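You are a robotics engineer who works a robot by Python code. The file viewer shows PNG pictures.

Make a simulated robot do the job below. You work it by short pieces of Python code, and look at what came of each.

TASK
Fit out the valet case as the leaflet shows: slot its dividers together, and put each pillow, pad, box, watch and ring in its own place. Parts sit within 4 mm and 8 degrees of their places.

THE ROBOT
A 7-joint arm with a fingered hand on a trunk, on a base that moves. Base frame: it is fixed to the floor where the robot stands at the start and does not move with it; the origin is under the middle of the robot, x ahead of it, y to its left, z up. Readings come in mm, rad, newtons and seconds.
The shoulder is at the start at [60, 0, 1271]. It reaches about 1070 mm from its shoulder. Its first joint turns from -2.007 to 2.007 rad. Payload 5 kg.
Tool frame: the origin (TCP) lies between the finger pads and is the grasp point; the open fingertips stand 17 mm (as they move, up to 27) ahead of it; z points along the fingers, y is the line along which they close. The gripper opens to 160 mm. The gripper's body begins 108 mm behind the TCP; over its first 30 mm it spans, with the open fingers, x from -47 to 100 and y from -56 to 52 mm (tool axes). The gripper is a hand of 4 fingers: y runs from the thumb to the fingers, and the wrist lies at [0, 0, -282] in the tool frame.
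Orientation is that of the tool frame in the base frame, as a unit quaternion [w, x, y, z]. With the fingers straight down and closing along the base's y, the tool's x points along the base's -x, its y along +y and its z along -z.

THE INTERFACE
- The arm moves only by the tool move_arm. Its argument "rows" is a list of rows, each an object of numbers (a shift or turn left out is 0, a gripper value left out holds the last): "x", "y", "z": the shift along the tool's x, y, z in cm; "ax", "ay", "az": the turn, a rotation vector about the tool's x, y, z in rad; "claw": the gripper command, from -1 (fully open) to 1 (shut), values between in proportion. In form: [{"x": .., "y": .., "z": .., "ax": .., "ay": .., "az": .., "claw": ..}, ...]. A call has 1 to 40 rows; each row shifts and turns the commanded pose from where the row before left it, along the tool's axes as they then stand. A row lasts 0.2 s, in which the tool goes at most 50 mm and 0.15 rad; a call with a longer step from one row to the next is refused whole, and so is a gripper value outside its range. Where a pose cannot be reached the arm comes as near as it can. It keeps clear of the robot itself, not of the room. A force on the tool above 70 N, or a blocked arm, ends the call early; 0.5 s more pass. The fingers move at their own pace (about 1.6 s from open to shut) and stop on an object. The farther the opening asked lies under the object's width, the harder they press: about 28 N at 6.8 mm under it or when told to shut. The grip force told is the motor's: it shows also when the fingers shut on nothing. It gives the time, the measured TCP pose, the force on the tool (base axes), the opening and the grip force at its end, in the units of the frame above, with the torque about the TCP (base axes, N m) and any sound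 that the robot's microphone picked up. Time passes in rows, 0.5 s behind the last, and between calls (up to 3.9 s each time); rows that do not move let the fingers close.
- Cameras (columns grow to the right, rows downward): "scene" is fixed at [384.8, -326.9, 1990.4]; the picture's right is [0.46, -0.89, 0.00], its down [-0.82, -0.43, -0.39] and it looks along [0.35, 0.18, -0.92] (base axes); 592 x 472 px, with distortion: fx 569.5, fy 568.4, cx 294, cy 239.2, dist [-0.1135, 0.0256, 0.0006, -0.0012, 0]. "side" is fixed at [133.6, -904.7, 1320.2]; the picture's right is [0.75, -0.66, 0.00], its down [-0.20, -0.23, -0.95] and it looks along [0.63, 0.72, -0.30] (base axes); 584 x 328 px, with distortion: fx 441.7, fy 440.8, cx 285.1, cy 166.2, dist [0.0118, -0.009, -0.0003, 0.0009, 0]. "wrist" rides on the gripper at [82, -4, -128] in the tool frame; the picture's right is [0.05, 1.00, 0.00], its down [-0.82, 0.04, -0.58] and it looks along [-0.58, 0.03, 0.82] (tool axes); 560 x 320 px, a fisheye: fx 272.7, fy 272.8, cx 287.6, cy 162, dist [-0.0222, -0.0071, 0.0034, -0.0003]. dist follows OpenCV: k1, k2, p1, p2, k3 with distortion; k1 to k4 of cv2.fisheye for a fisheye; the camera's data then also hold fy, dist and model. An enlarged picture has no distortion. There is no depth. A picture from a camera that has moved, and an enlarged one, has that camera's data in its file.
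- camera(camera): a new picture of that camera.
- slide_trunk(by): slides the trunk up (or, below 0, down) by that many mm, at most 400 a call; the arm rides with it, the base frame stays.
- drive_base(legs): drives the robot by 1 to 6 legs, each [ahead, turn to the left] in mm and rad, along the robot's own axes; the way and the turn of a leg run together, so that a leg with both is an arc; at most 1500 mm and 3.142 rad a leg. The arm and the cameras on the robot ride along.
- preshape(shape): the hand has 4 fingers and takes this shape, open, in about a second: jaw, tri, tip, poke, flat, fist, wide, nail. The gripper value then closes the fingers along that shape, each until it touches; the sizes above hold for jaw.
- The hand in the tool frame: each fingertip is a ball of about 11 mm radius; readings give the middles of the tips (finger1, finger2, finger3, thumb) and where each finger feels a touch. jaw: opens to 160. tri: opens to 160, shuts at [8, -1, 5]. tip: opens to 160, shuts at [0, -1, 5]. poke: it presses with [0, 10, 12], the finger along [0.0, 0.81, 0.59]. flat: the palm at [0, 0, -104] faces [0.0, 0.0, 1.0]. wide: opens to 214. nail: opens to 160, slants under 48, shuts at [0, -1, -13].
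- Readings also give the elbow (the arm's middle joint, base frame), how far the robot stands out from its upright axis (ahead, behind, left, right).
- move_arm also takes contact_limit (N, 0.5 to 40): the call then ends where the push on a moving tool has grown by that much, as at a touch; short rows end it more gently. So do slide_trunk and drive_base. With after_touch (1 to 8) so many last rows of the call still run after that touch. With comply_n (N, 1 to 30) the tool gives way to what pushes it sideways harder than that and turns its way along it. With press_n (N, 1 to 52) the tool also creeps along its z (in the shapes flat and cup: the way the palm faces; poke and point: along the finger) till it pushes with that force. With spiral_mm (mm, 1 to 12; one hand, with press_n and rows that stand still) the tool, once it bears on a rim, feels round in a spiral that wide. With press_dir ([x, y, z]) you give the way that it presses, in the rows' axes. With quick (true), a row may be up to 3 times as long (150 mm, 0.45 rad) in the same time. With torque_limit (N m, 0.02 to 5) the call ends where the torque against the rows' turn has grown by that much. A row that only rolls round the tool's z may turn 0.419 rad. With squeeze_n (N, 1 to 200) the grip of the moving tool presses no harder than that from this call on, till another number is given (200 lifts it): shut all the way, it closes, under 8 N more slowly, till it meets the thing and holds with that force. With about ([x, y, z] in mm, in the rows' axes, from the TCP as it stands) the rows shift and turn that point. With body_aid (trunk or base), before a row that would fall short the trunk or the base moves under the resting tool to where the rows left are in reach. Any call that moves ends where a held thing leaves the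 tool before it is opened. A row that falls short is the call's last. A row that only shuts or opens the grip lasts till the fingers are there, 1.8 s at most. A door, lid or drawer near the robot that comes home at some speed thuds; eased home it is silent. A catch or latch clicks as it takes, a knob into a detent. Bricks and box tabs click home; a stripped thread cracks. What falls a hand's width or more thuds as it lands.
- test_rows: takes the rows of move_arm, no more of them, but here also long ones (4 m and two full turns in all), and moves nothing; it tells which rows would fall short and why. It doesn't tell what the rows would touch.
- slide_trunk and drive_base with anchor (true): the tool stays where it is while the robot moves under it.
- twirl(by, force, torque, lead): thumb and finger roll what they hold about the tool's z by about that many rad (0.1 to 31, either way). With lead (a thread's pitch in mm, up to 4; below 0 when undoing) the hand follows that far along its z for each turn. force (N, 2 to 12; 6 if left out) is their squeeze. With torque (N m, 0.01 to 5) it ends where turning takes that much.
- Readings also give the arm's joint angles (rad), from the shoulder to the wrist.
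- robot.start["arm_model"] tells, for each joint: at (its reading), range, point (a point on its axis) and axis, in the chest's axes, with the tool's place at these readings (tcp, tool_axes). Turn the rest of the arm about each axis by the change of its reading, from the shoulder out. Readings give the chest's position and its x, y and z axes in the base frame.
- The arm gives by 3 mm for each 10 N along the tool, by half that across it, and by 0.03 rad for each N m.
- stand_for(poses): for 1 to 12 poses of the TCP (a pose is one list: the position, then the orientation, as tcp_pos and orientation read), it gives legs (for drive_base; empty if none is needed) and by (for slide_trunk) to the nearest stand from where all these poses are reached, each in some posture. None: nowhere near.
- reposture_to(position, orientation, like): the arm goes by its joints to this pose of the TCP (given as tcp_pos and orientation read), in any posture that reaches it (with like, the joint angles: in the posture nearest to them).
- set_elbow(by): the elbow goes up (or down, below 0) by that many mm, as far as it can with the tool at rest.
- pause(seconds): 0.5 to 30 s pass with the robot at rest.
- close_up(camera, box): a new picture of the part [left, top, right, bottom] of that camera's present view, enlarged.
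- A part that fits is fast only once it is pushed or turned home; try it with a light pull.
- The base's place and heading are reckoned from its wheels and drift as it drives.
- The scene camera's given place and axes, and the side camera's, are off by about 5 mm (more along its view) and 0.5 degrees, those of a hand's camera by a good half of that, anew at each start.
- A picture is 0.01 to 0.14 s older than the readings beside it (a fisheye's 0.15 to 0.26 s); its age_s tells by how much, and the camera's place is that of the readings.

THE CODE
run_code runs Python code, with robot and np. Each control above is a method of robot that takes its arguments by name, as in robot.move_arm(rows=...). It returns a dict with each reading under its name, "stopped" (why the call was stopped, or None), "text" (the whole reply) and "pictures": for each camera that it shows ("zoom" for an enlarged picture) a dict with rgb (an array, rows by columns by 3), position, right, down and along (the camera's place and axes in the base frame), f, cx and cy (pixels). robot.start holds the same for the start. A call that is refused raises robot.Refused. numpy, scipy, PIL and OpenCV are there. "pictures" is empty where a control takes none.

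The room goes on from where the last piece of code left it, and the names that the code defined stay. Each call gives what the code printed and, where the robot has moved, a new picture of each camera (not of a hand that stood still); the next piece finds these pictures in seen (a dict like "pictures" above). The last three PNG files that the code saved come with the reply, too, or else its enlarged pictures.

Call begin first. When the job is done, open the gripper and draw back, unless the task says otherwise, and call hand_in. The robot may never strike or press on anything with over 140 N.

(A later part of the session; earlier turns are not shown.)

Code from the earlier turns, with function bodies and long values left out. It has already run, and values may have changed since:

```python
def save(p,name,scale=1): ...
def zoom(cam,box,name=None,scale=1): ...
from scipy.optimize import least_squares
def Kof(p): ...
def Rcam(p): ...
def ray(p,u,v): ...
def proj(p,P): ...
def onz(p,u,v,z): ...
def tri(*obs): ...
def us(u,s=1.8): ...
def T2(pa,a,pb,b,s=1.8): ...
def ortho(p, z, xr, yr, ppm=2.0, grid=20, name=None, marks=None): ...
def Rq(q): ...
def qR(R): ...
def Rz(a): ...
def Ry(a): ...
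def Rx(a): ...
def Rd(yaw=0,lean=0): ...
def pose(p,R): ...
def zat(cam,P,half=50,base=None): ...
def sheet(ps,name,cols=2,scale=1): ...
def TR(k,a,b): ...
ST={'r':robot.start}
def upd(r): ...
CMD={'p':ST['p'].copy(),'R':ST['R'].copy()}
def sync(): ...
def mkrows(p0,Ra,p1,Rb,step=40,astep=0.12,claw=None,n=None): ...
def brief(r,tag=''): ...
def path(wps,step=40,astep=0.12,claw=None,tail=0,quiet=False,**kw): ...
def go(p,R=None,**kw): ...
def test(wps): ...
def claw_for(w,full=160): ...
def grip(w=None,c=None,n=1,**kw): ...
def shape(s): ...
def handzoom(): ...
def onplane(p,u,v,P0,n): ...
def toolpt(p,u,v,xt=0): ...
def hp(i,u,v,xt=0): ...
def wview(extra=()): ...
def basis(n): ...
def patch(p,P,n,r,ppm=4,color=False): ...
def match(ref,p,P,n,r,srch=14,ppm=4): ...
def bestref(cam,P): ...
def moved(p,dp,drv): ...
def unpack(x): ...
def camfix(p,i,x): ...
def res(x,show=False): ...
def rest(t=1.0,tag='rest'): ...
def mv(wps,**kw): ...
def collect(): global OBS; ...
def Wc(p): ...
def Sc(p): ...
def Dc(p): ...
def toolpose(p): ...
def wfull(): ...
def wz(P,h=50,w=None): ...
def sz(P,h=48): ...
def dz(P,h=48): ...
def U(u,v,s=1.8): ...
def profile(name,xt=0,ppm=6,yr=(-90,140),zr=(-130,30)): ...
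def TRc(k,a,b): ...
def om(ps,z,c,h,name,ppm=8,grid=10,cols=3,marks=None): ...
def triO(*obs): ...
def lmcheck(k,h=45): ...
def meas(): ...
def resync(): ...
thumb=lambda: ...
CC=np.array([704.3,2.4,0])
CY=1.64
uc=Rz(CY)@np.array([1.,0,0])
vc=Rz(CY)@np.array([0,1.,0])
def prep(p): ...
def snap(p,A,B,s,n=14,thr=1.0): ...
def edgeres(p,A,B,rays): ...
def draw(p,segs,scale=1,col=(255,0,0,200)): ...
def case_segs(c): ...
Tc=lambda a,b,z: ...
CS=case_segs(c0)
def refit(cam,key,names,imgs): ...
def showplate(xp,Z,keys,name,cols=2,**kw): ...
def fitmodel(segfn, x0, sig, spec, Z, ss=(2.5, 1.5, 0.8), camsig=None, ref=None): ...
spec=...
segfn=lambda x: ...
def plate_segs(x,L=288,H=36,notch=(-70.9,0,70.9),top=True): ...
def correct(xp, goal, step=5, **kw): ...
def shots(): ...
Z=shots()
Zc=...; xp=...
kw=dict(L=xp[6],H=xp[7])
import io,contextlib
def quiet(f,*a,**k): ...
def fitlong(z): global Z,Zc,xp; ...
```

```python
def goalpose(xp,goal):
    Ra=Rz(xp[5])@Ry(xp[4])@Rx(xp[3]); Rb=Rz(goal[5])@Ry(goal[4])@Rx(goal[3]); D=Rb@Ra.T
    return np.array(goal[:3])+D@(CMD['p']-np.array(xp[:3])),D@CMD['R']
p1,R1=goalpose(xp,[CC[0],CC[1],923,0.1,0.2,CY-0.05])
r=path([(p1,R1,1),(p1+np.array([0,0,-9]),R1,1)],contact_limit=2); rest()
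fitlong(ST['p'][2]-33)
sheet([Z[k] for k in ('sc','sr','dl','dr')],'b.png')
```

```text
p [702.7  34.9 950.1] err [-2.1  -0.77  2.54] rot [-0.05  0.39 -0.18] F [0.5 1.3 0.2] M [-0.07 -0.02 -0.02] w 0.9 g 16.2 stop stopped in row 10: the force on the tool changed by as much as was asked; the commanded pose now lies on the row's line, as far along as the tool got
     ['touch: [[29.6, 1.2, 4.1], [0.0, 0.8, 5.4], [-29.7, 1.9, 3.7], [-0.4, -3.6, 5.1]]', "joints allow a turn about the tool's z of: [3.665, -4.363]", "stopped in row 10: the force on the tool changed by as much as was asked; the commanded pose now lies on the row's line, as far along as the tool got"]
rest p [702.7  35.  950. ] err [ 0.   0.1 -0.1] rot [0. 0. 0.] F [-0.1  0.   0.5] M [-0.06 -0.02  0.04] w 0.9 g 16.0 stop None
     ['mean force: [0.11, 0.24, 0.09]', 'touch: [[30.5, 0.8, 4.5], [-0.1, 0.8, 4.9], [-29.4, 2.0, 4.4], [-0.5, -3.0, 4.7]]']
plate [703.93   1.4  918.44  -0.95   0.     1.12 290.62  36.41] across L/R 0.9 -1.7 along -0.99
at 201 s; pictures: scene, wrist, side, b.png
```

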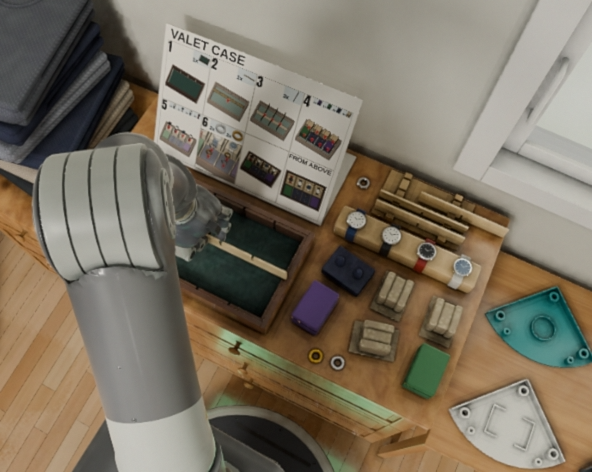

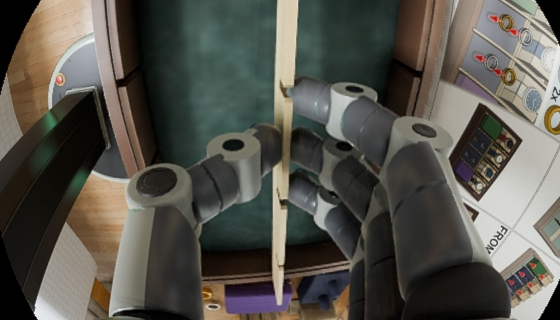

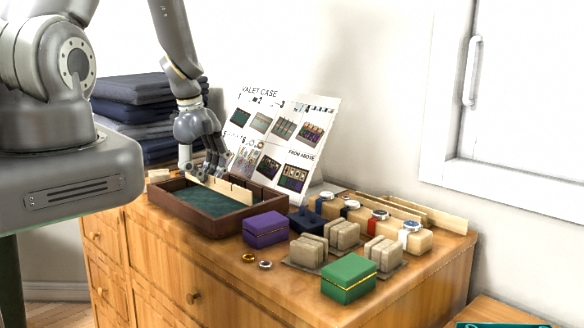

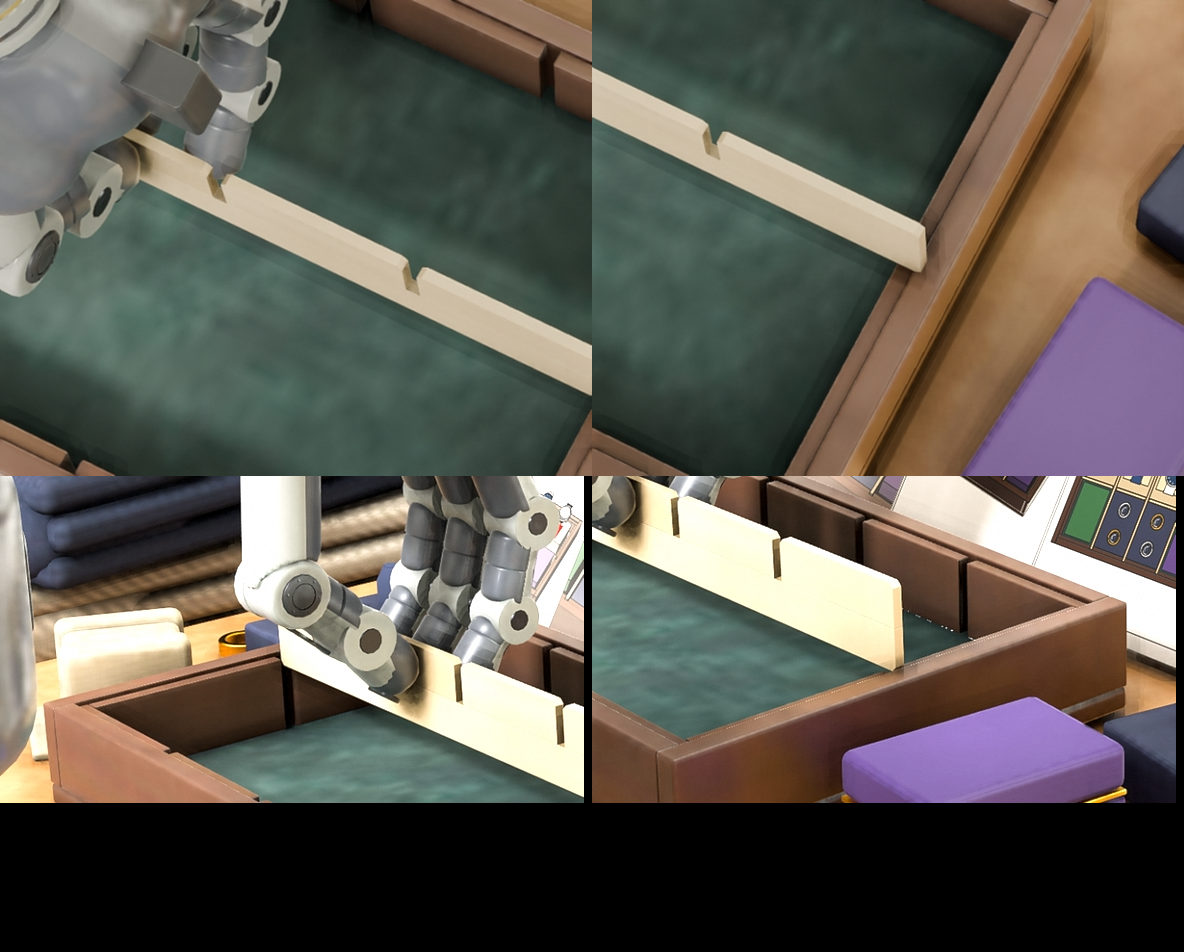

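```python
def swing(piv,deg,d=(0,0,0),n=4,**kw):
    D=Rz(deg); p=np.array(piv)+D@(CMD['p']-np.array(piv))+np.array(d)
    rows=mkrows(CMD['p'],CMD['R'],p,D@CMD['R'],n=n)
    r=upd(robot.move_arm(rows=rows,**kw)); CMD['p'],CMD['R']=p,D@CMD['R']; brief(r,'swing')
    if r['stopped']: sync()
swing(CC+vc*143+np.array([0,0,920]),0.6,d=vc*0.6); rest()
fitlong(ST['p'][2]-33)
sheet([Z[k] for k in ('sc','sr','dl','dr')],'b.png')
```

```text
swing p [705.7  38.3 952.3] err [1.86 2.77 2.2 ] rot [ 0.35 -0.56  0.08] F [-0.2  0.2  0.7] M [ 0.   -0.01  0.  ] w 0.9 g 15.6 stop None
     ['touch: [[29.6, 1.6, 5.7], [0.0, 0.7, 4.3], [-30.2, 2.2, 3.6], [0.3, -2.6, 5.6]]', "joints allow a turn about the tool's z of: [3.665, -4.363]"]
rest p [705.2  38.2 952.2] err [1.36 2.67 2.1 ] rot [ 0.35 -0.56  0.08] F [-0.2  1.2  1.3] M [ 0.    0.02 -0.01] w 0.9 g 16.0 stop None
     ['mean force: [0.28, 0.49, 1.16]', 'touch: [[29.6, 0.4, 4.9], [0.1, 0.9, 4.4], [-30.3, 1.8, 4.0], [-0.2, -3.6, 5.3]]']
plate [704.05   1.95 921.52  -0.16   2.93   1.85 291.03  35.16] across L/R -0.8 0.27 along -0.44
at 203 s; pictures: scene, wrist, side, b.png
```

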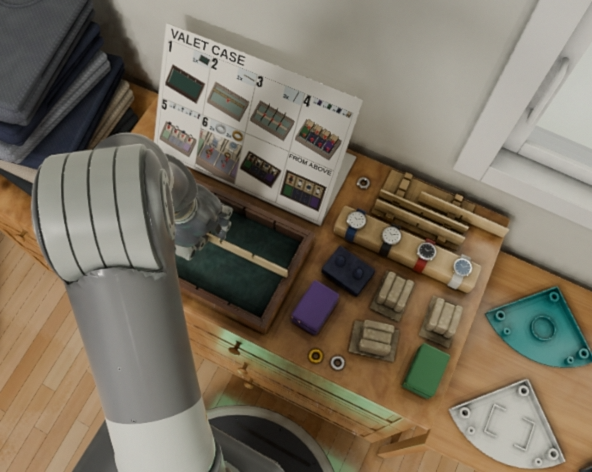

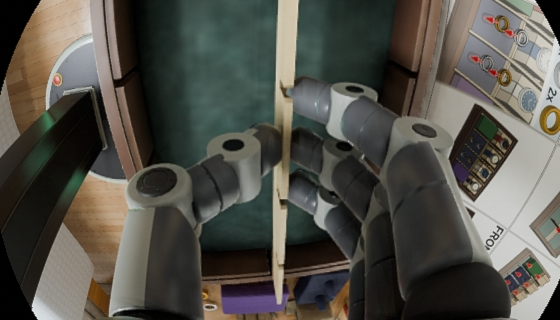

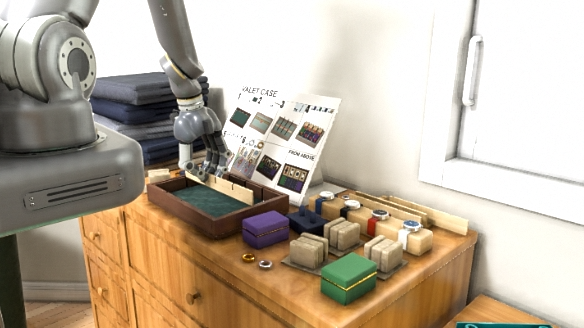

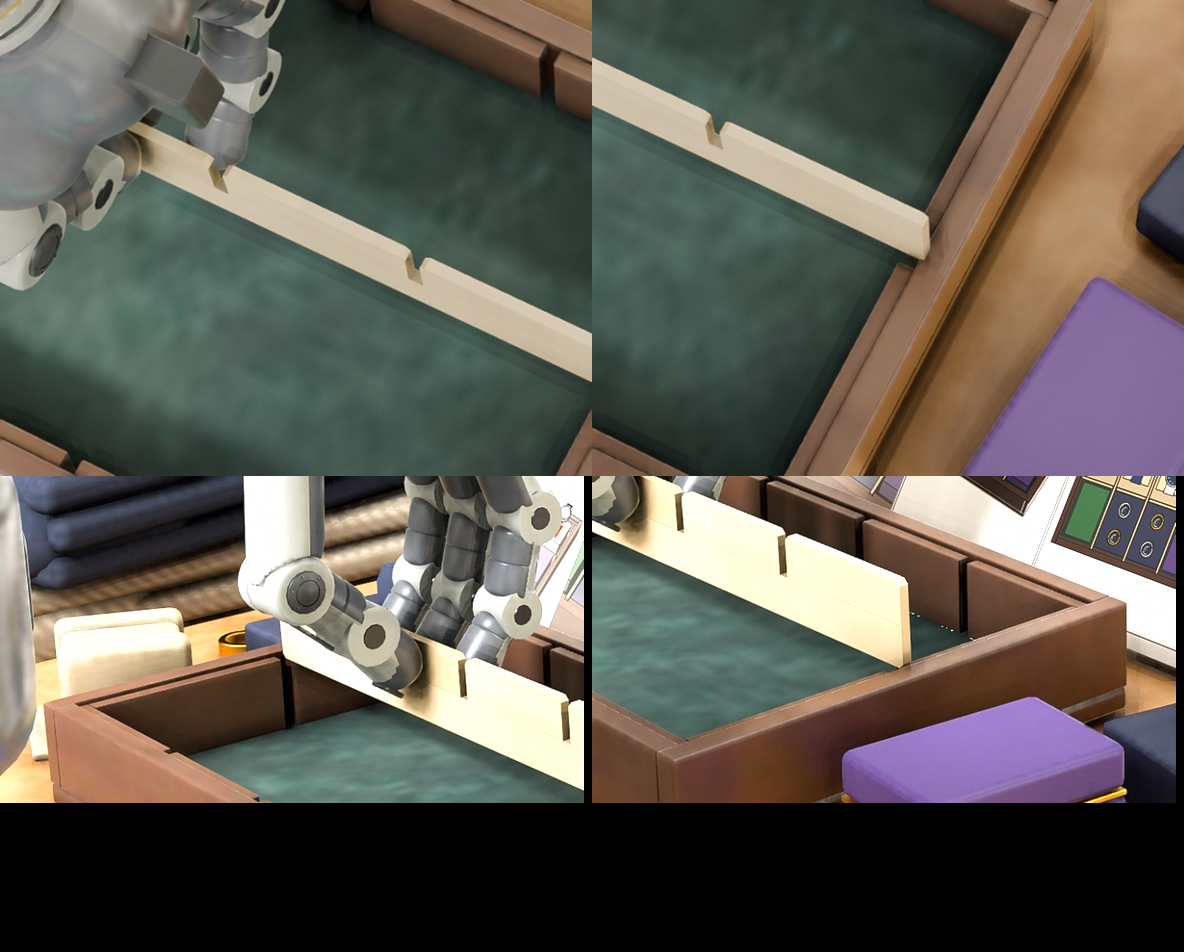

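```python
xp,Zc=fitmodel(segfn,np.array([706,3,920,-0.7,0,2.2,290.8,36.4]),np.array([2,2,2,1,2,1,0.3,0.1]),spec,Z,ref=CS,ss=(2.5,1.5,0.8))
kw=dict(L=xp[6],H=xp[7])
sheet([Z['wf'],draw(Zc['wf'],list(plate_segs(xp,**kw).values())+list(CS.values()))],'a.png'); showplate(xp,Zc,['sc','sr','dl','dr'],'b.png',**kw)
d=xp[:3]-CC; da=np.radians(xp[5]-CY)*143
print('across L/R',round(d@uc-da,2),round(d@uc+da,2),'along',round(d@vc,2))
```

```text
fit [706.93   2.31 919.76  -0.33  -1.01   1.66 290.56  36.39] wcam [ 0.42  3.09  1.84  0.26  1.28 -1.7 ]
   [('wf', 'bf', 18, 0.02), ('wf', 'tb', 14, 0.02), ('wf', 'vR-1', 7, -0.09), ('wf', 'fR', 12, -0.41), ('wf', 'fR', 11, 0.13), ('wf', 'oR', 9, 0.01), ('wf', 'oR', 9, -0.01), ('wn', 'bf', 16, -0.02), ('wn', 'tb', 9, 0.04), ('sc', 'bf', 23, 0.02), ('sc', 'tb', 22, -0.06), ('sr', 'bf', 24, -0.02), ('sr', 'tb', 23, -0.07), ('sr', 'rb', 1, 0.12), ('dl', 'bf', 17, -0.01), ('dl', 'bf', 19, 0.01), ('dl', 'tb', 10, 0.03), ('dl', 'lf', 5, -0.08), ('dr', 'bf', 24, -0.0), ('dr', 'tb', 23, -0.01), ('dr', 'rb', 7, 0.04)]
across L/R 2.57 2.67 along -0.17
at 203 s; pictures: a.png, b.png
```

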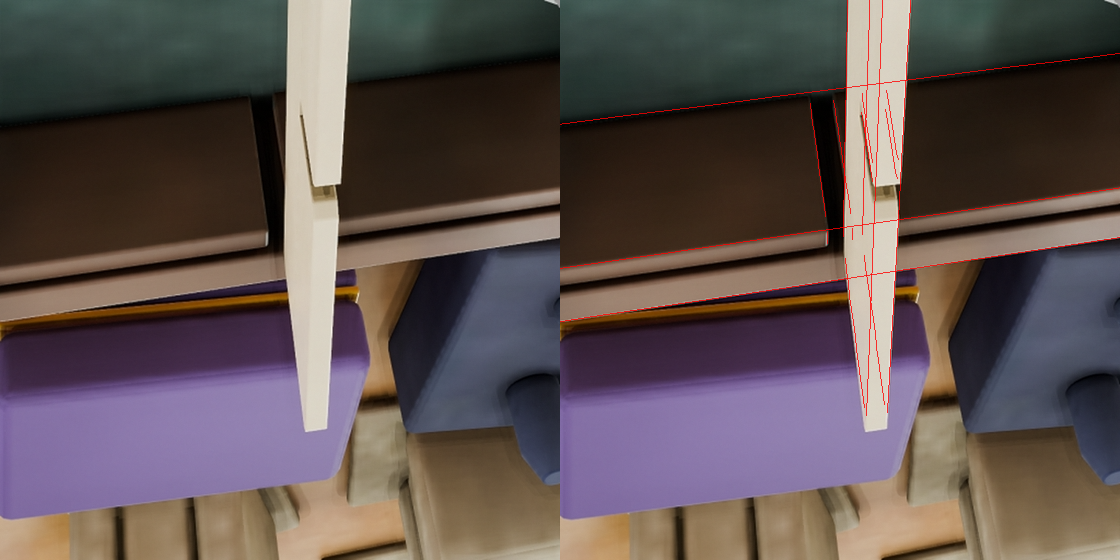

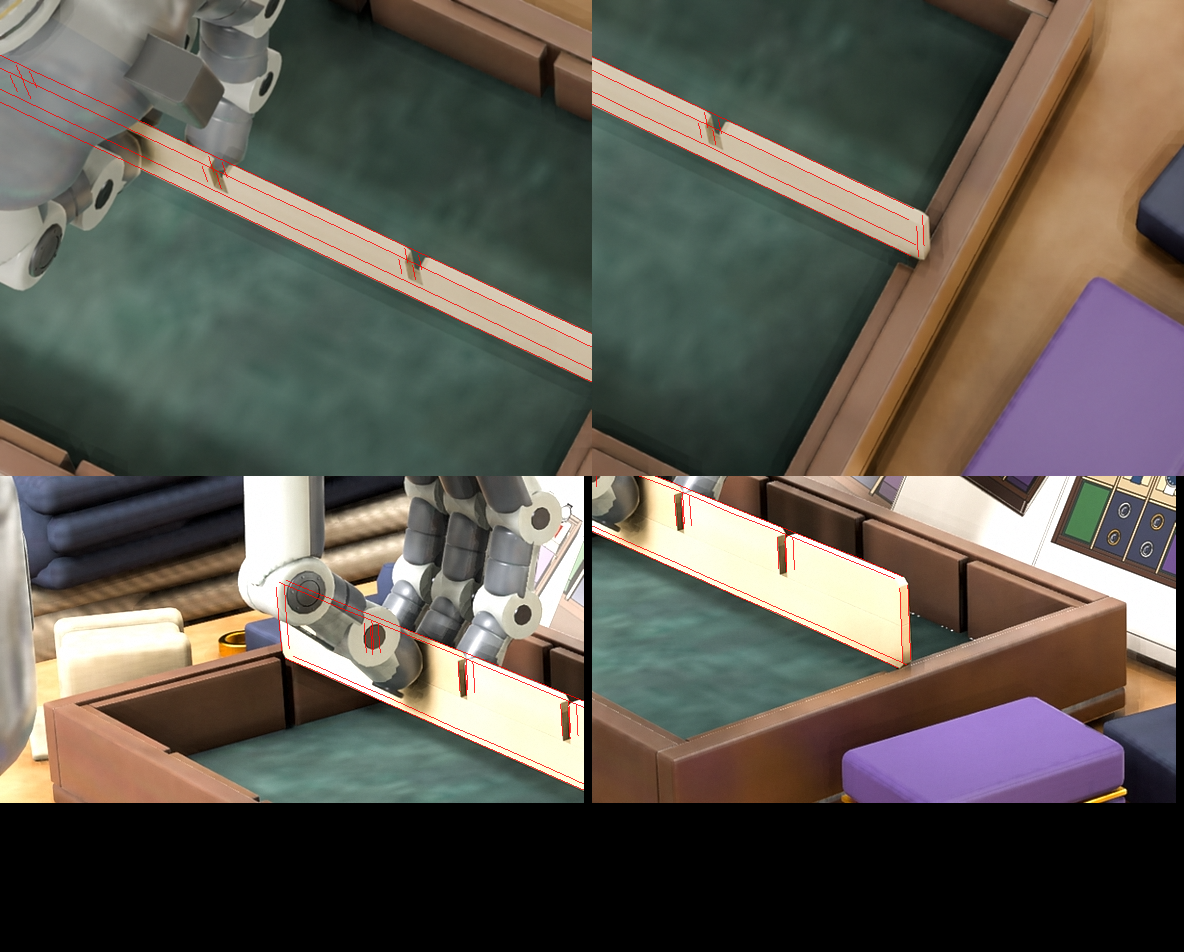

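```python
def nudge(d,n=4,**kw):
    p=CMD['p']+np.array(d,float); rows=mkrows(CMD['p'],CMD['R'],p,CMD['R'],n=n)
    r=upd(robot.move_arm(rows=rows,**kw)); CMD['p']=p; brief(r,'nudge')
    if r['stopped']: sync()
    return r
def fitlong(x0):
    global Z,Zc,xp
    meas(); Z=shots()
    xp,Zc=quiet(fitmodel,segfn,np.array([*x0,290.7,36.4]),np.array([2,2,2,1,2,1,0.2,0.1]),spec,Z,ref=CS,ss=(2.5,1.5,0.8))
    d=xp[:3]-CC; da=np.radians(xp[5]-CY)*143
    print('plate',xp,'across L/R',round(d@uc-da,2),round(d@uc+da,2),'along',round(d@vc,2),'z L/R',round(xp[2]+np.radians(xp[3])*143,1),round(xp[2]-np.radians(xp[3])*143,1))
pb=ST['p'].copy()
nudge((-1.8,0,-1.0)); rest()
fitlong([*(xp[:3]+ST['p']-pb),*xp[3:6]])
sheet([Z[k] for k in ('sc','sr','dl','dr')],'b.png')
```

```text
nudge p [701.2  38.7 951.8] err [-0.84  3.17  2.7 ] rot [ 0.35 -0.56  0.08] F [0.  0.3 0.2] M [ 0.01  0.05 -0.01] w 0.9 g 15.6 stop None
     ['touch: [[29.9, 0.9, 5.5], [-0.4, 1.5, 4.8], [-30.3, 2.4, 4.0], [-0.5, -3.2, 5.3]]', "joints allow a turn about the tool's z of: [3.665, -4.363]"]
rest p [701.4  38.7 951.9] err [-0.64  3.17  2.8 ] rot [ 0.35 -0.56  0.08] F [-0.1  0.4 -0.2] M [ 0.02 -0.01 -0.01] w 0.9 g 16.4 stop None
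     ['mean force: [-0.05, 0.13, -0.25]', 'touch: [[30.4, 0.5, 5.1], [0.2, 1.1, 4.5], [-30.3, 1.9, 4.7], [0.5, -3.0, 5.2]]']
plate [704.59   2.4  919.15  -0.2   -0.68   1.71 291.42  36.41] across L/R 0.12 0.47 along -0.0 z L/R 918.7 919.7
at 205 s; pictures: scene, wrist, side, b.png
```

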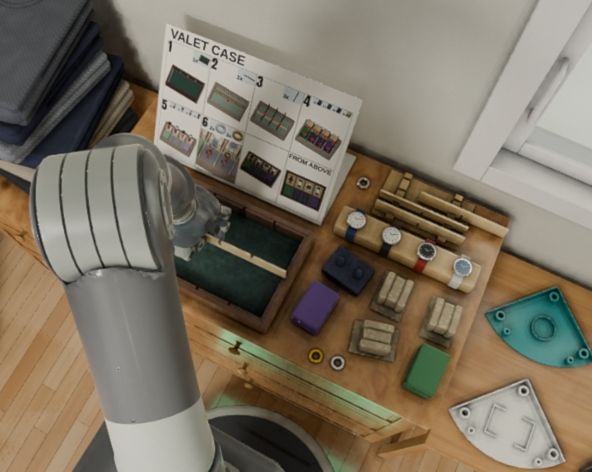

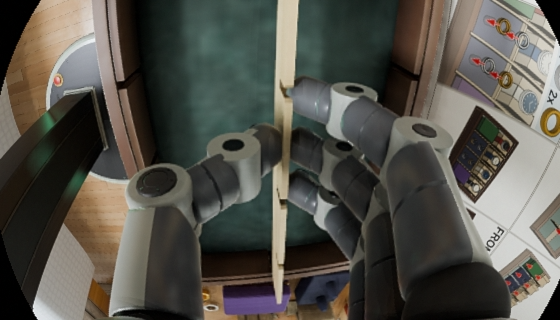

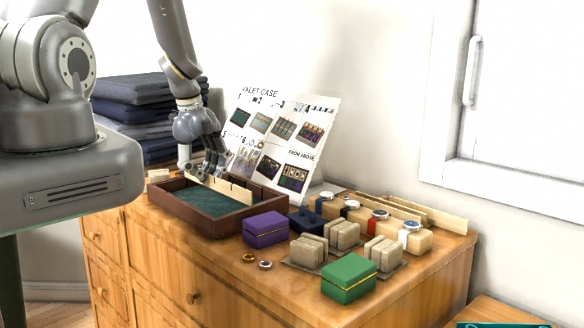

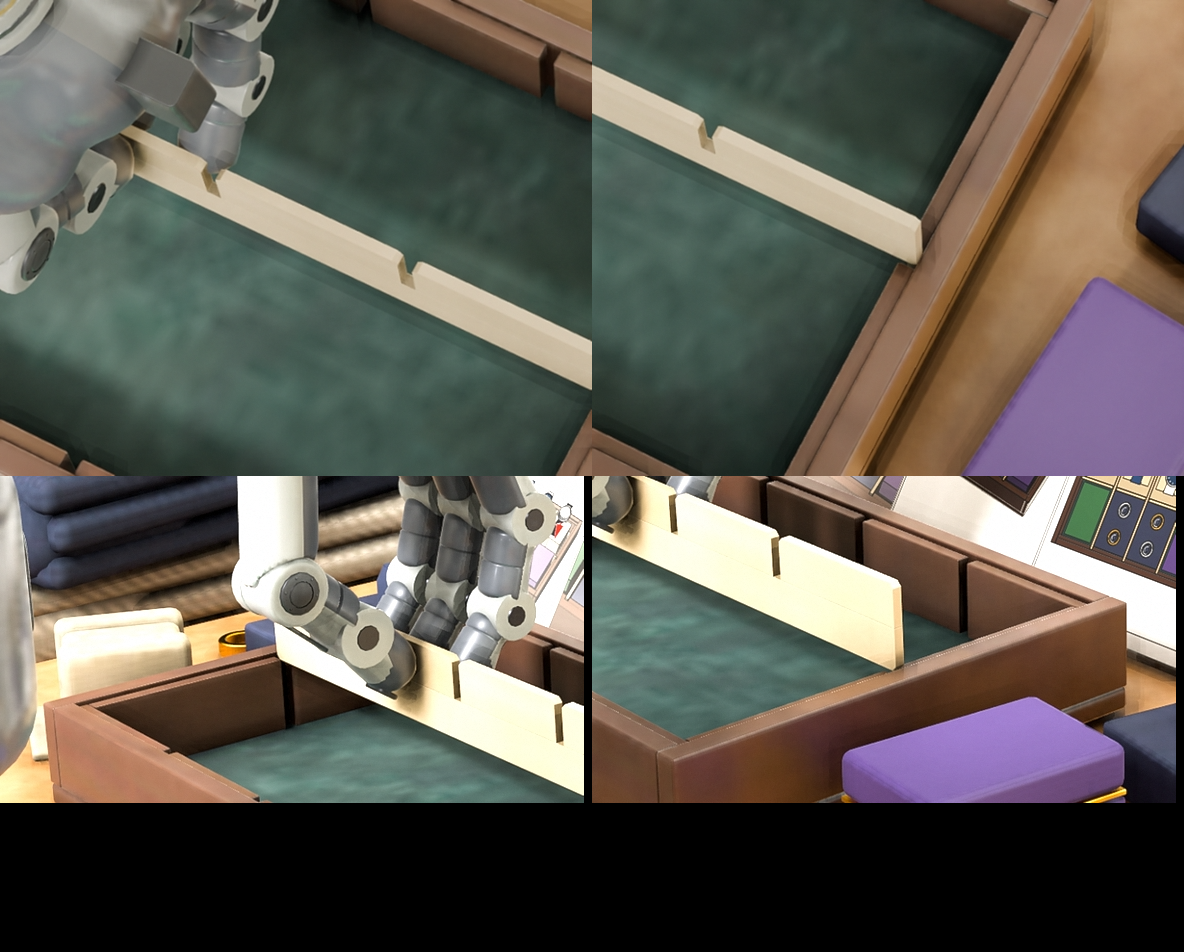

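```python
pb=ST['p'].copy()
nudge((0.2,0,-4),n=5); r=rest()
fitlong([*(xp[:3]+ST['p']-pb),*xp[3:6]])
sheet([Z[k] for k in ('sc','sr','dl','dr')],'b.png')
```

```text
nudge p [702.2  37.3 945.5] err [-0.04  1.77  0.4 ] rot [ 0.19 -0.56  0.07] F [-0.5  2.4  0.8] M [-0.14  0.01 -0.01] w 0.9 g 15.3 stop None
     ['touch: [[30.2, 0.5, 5.1], [0.0, 1.1, 5.3], [-29.1, 2.3, 3.1], [0.0, -2.6, 5.3]]', "joints allow a turn about the tool's z of: [3.665, -4.363]"]
rest p [702.3  37.2 945.5] err [0.06 1.67 0.4 ] rot [ 0.19 -0.56  0.07] F [0.2 2.3 0.5] M [-0.09  0.    0.02] w 0.9 g 16.1 stop None
     ['mean force: [-0.28, 2.53, 0.81]', 'touch: [[30.7, 1.2, 5.4], [-0.1, 0.8, 4.7], [-29.6, 2.2, 4.4], [0.4, -3.3, 4.4]]']
plate [704.57   0.44 915.59  -1.91  -0.72   1.55 290.8   36.38] across L/R 0.45 -0.01 along -1.97 z L/R 910.8 920.4
at 208 s; pictures: scene, wrist, side, b.png
```

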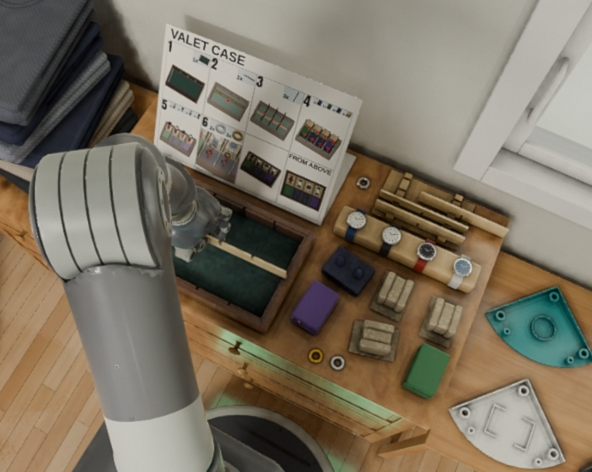

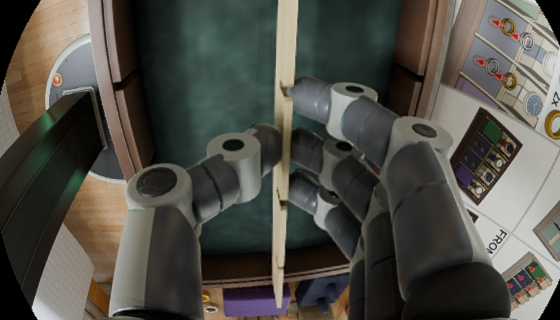

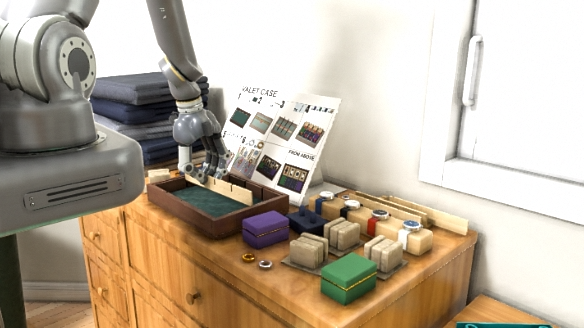

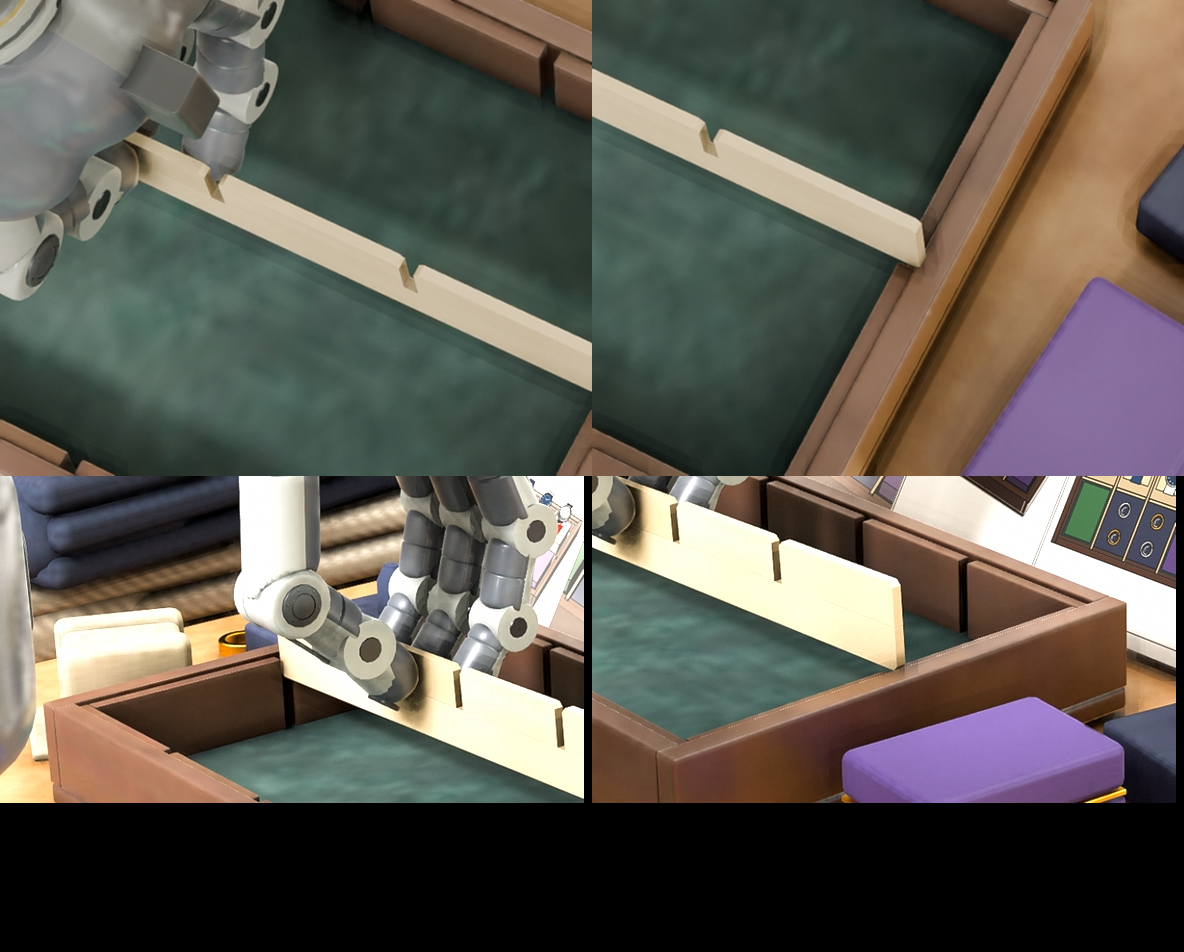

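```python
pb=ST['p'].copy()
nudge((0,2.0,0),n=4); r=rest()
fitlong([704.5,2.3,914,-1,-0.7,1.6])
sheet([Z[k] for k in ('sc','sr','dl','dr')],'b.png')
```

```text
nudge p [703.3  39.6 946. ] err [1.06 2.07 0.9 ] rot [ 0.21 -0.56 -0.09] F [ 0.6  0.4 -0.6] M [-0.13  0.    0.01] w 0.9 g 16.1 stop None
     ['touch: [[30.6, 1.5, 5.7], [-0.2, 0.5, 5.2], [-30.8, 2.2, 3.7], [-0.8, -2.5, 5.3]]', "joints allow a turn about the tool's z of: [3.665, -4.363]"]
rest p [703.2  39.9 946. ] err [0.96 2.37 0.9 ] rot [ 0.37 -0.56 -0.08] F [ 0.2  0.4 -0.1] M [-0.05 -0.02 -0.02] w 0.9 g 16.1 stop None
     ['mean force: [-0.02, 0.34, 0.35]', 'touch: [[29.9, 0.9, 5.1], [-0.4, 1.6, 4.4], [-29.7, 2.3, 3.7], [0.5, -3.4, 5.0]]']
plate [704.26   1.94 915.1   -1.52  -0.88   1.5  290.89  36.41] across L/R 0.29 -0.39 along -0.46 z L/R 911.3 918.9
at 209 s; pictures: scene, wrist, side, b.png
```

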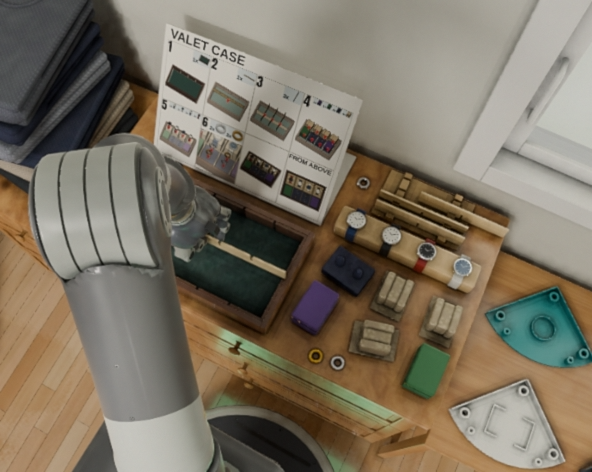

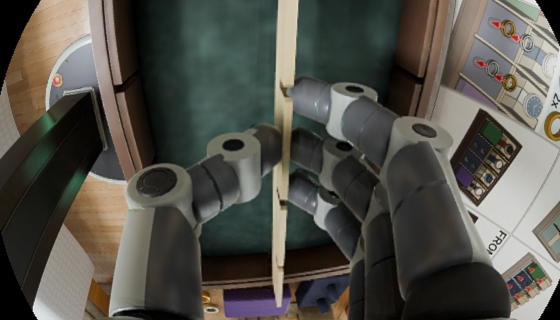

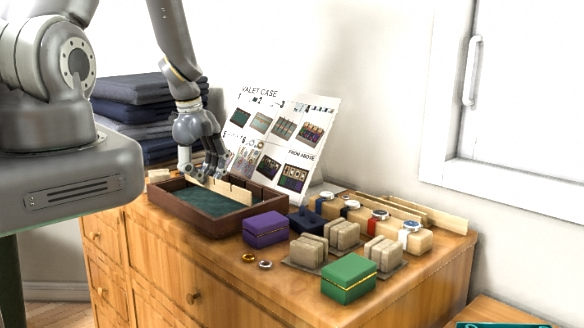

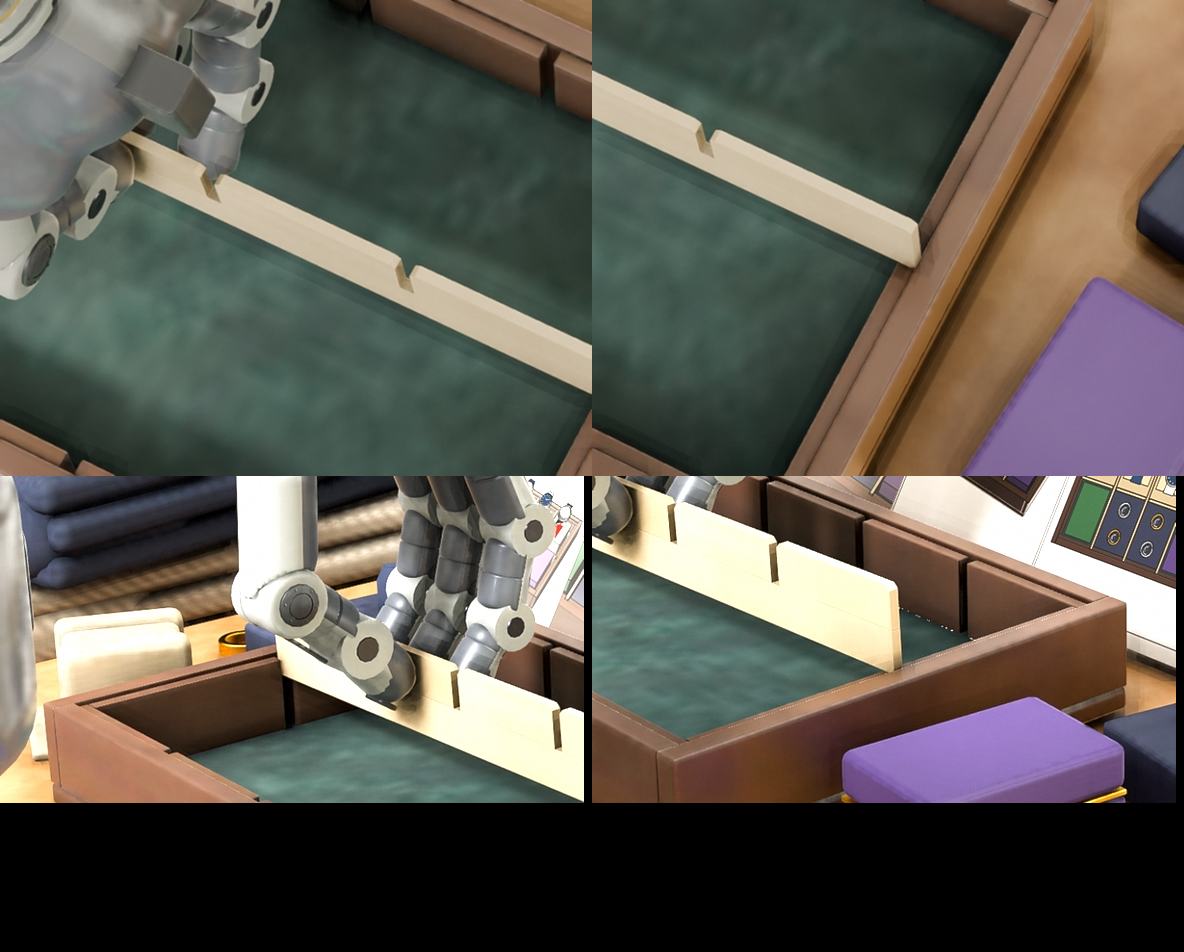

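```python
a=wz(CC-vc*142+np.array([0,0,919]),22)
b=sz(CC-vc*142+np.array([0,0,919]),20)
sheet([a,b],'a.png')
```

```text
at 209 s; pictures: a.png
```

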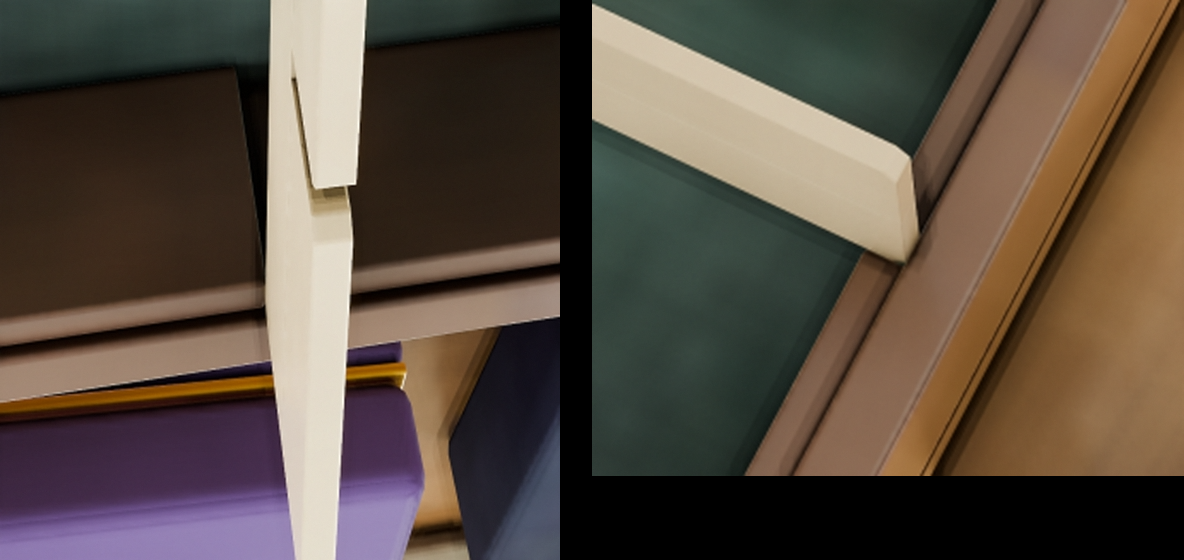

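```python
def turn(piv,D,d=(0,0,0),n=5,**kw):
    p=np.array(piv)+D@(CMD['p']-np.array(piv))+np.array(d)
    rows=mkrows(CMD['p'],CMD['R'],p,D@CMD['R'],n=n)
    r=upd(robot.move_arm(rows=rows,**kw)); CMD['p'],CMD['R']=p,D@CMD['R']; brief(r,'turn')
    if r['stopped']: sync()
    return r
turn(CC+vc*143+np.array([0,0,915]),Rz(0.13)@Rx(1.0),d=(0,0.4,0)); rest()
fitlong([704.5,2.3,913,-0.7,-0.7,1.6])
sheet([Z[k] for k in ('sc','sr','dl','dr')],'b.png')
```

```text
turn p [704.4  39.3 944.1] err [1.92 1.87 0.89] rot [ 0.23 -0.47  0.19] F [-0.4  0.1 -0.2] M [-0.05  0.03 -0.06] w 0.9 g 16.2 stop None
     ['touch: [[30.1, 2.6, 4.8], [-0.1, 0.7, 5.8], [-30.0, 2.0, 3.6], [0.2, -3.3, 4.9]]', "joints allow a turn about the tool's z of: [3.665, -4.363]"]
rest p [704.4  39.5 944.1] err [1.92 2.07 0.89] rot [ 0.24 -0.47  0.03] F [-0.3  0.3 -0.3] M [-0.03  0.01 -0.04] w 0.9 g 15.3 stop None
     ['mean force: [-0.68, -0.4, -0.62]', 'touch: [[29.8, 1.8, 5.2], [0.3, 1.0, 5.6], [-29.8, 1.1, 4.8], [0.2, -2.6, 5.3]]']
plate [705.15   3.22 911.52   0.06   0.01   1.67 290.86  36.42] across L/R 0.79 0.96 along 0.8 z L/R 911.7 911.4
at 212 s; pictures: scene, wrist, side, b.png
```

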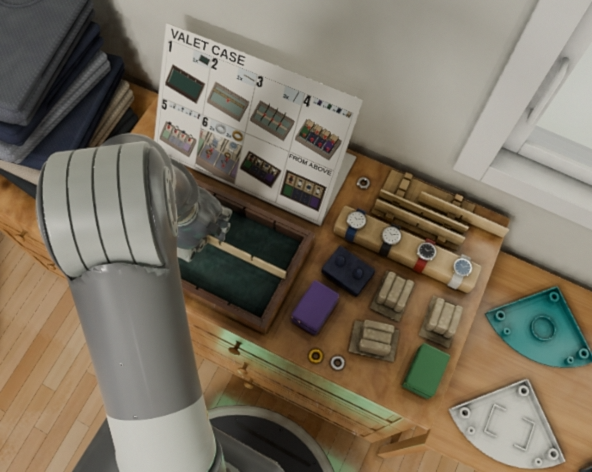

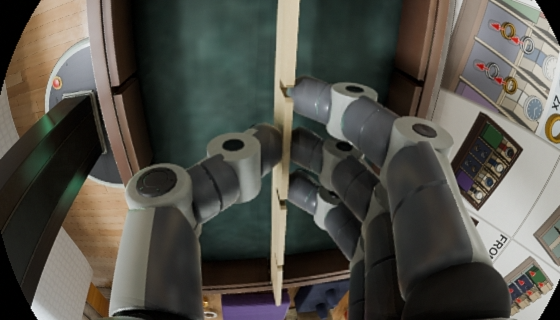

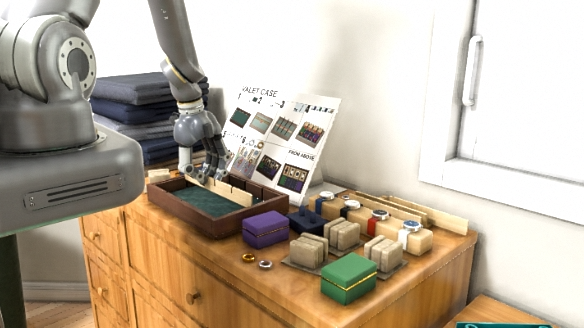

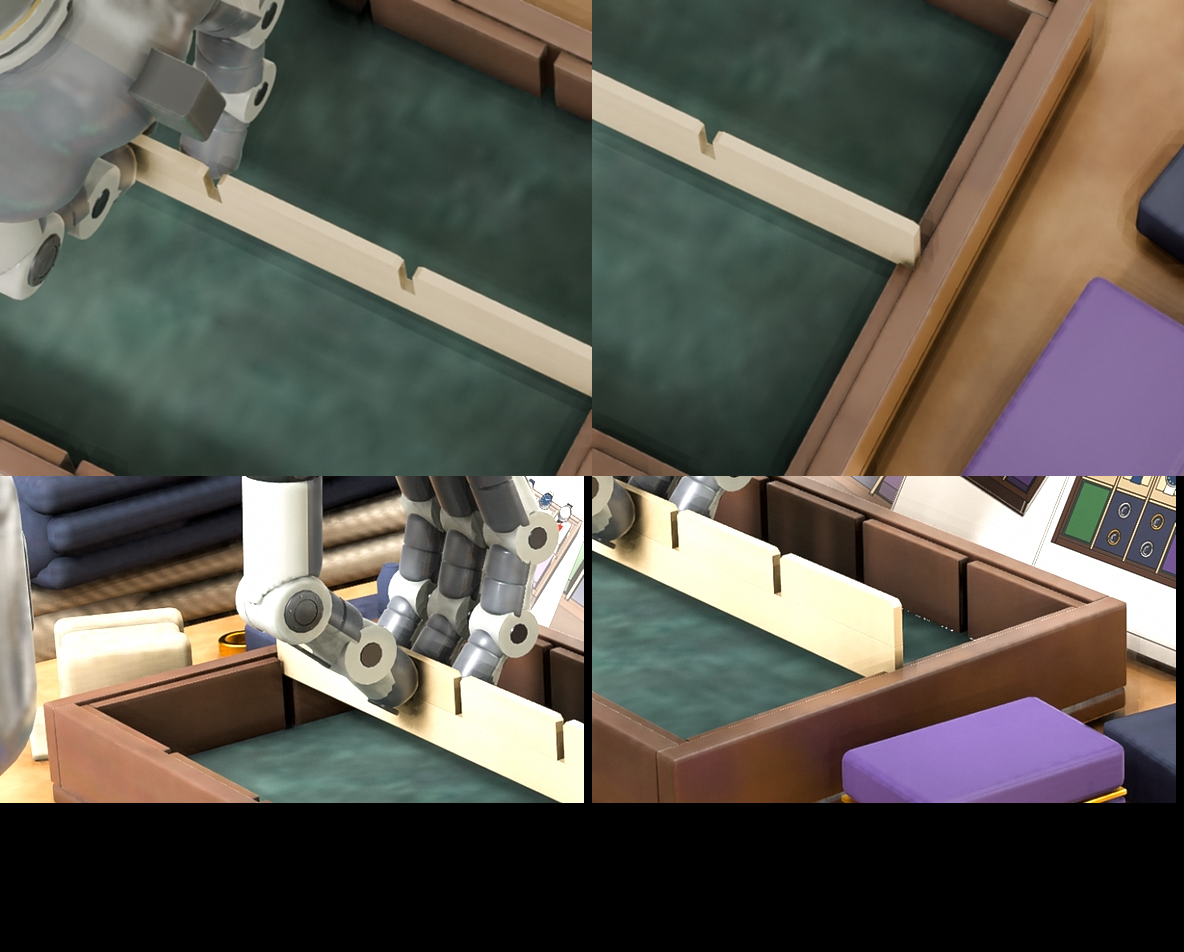

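```python
r=nudge((-0.4,0,-12),n=8,contact_limit=4); rest()
if not r['stopped']:
    r=nudge((0,0,-16),n=12,contact_limit=4); rest()
fitlong([704.6,2.5,ST['p'][2]-32.6,0,0,1.64])
sheet([Z[k] for k in ('sc','sr','dl','dr')],'b.png')
```

```text
nudge p [703.4  38.9 930.3] err [ 1.32  1.47 -0.91] rot [ 0.24 -0.47  0.03] F [ 0.3 -0.4  0.5] M [ 0.03 -0.01 -0.01] w 0.6 g 15.9 stop None
     ['touch: [[29.9, 1.5, 4.5], [-0.6, 1.0, 4.5], [-30.8, 1.7, 4.4], [-0.3, -2.7, 5.0]]', "joints allow a turn about the tool's z of: [3.665, -4.363]"]
rest p [703.5  39.  930.4] err [ 1.42  1.57 -0.81] rot [ 0.24 -0.47  0.03] F [ 0.3 -0.2 -0.6] M [ 0.03  0.03 -0.06] w 0.6 g 16.7 stop None
     ['mean force: [0.57, 0.14, -0.02]', 'touch: [[30.1, 2.4, 5.3], [0.7, 1.3, 4.3], [-30.7, 1.2, 4.9], [0.1, -2.5, 4.9]]']
nudge p [702.6  39.8 917. ] err [0.52 2.37 1.79] rot [ 0.23 -0.63  0.19] F [-0.2 -0.9  4.2] M [-0.05 -0.01 -0.03] w 0.6 g 16.0 stop None
     ['touch: [[29.6, 2.5, 4.8], [0.0, 0.8, 5.0], [-30.0, 0.5, 5.8], [0.1, -3.3, 5.3]]', "joints allow a turn about the tool's z of: [3.665, -4.538]"]
rest p [702.7  39.8 917. ] err [0.62 2.37 1.79] rot [ 0.23 -0.63  0.19] F [-0.6  0.   2.8] M [-0.04 -0.02 -0.06] w 0.6 g 16.2 stop None
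     ['mean force: [-0.16, -0.36, 2.82]', 'touch: [[30.0, 2.1, 5.4], [0.0, 0.9, 5.3], [-30.6, 1.1, 5.8], [0.0, -4.1, 5.2]]']
plate [704.84   4.31 884.98   0.1   -0.44   1.7  290.61  36.29] across L/R 0.45 0.74 along 1.89 z L/R 885.2 884.7
at 218 s; pictures: scene, wrist, side, b.png
```

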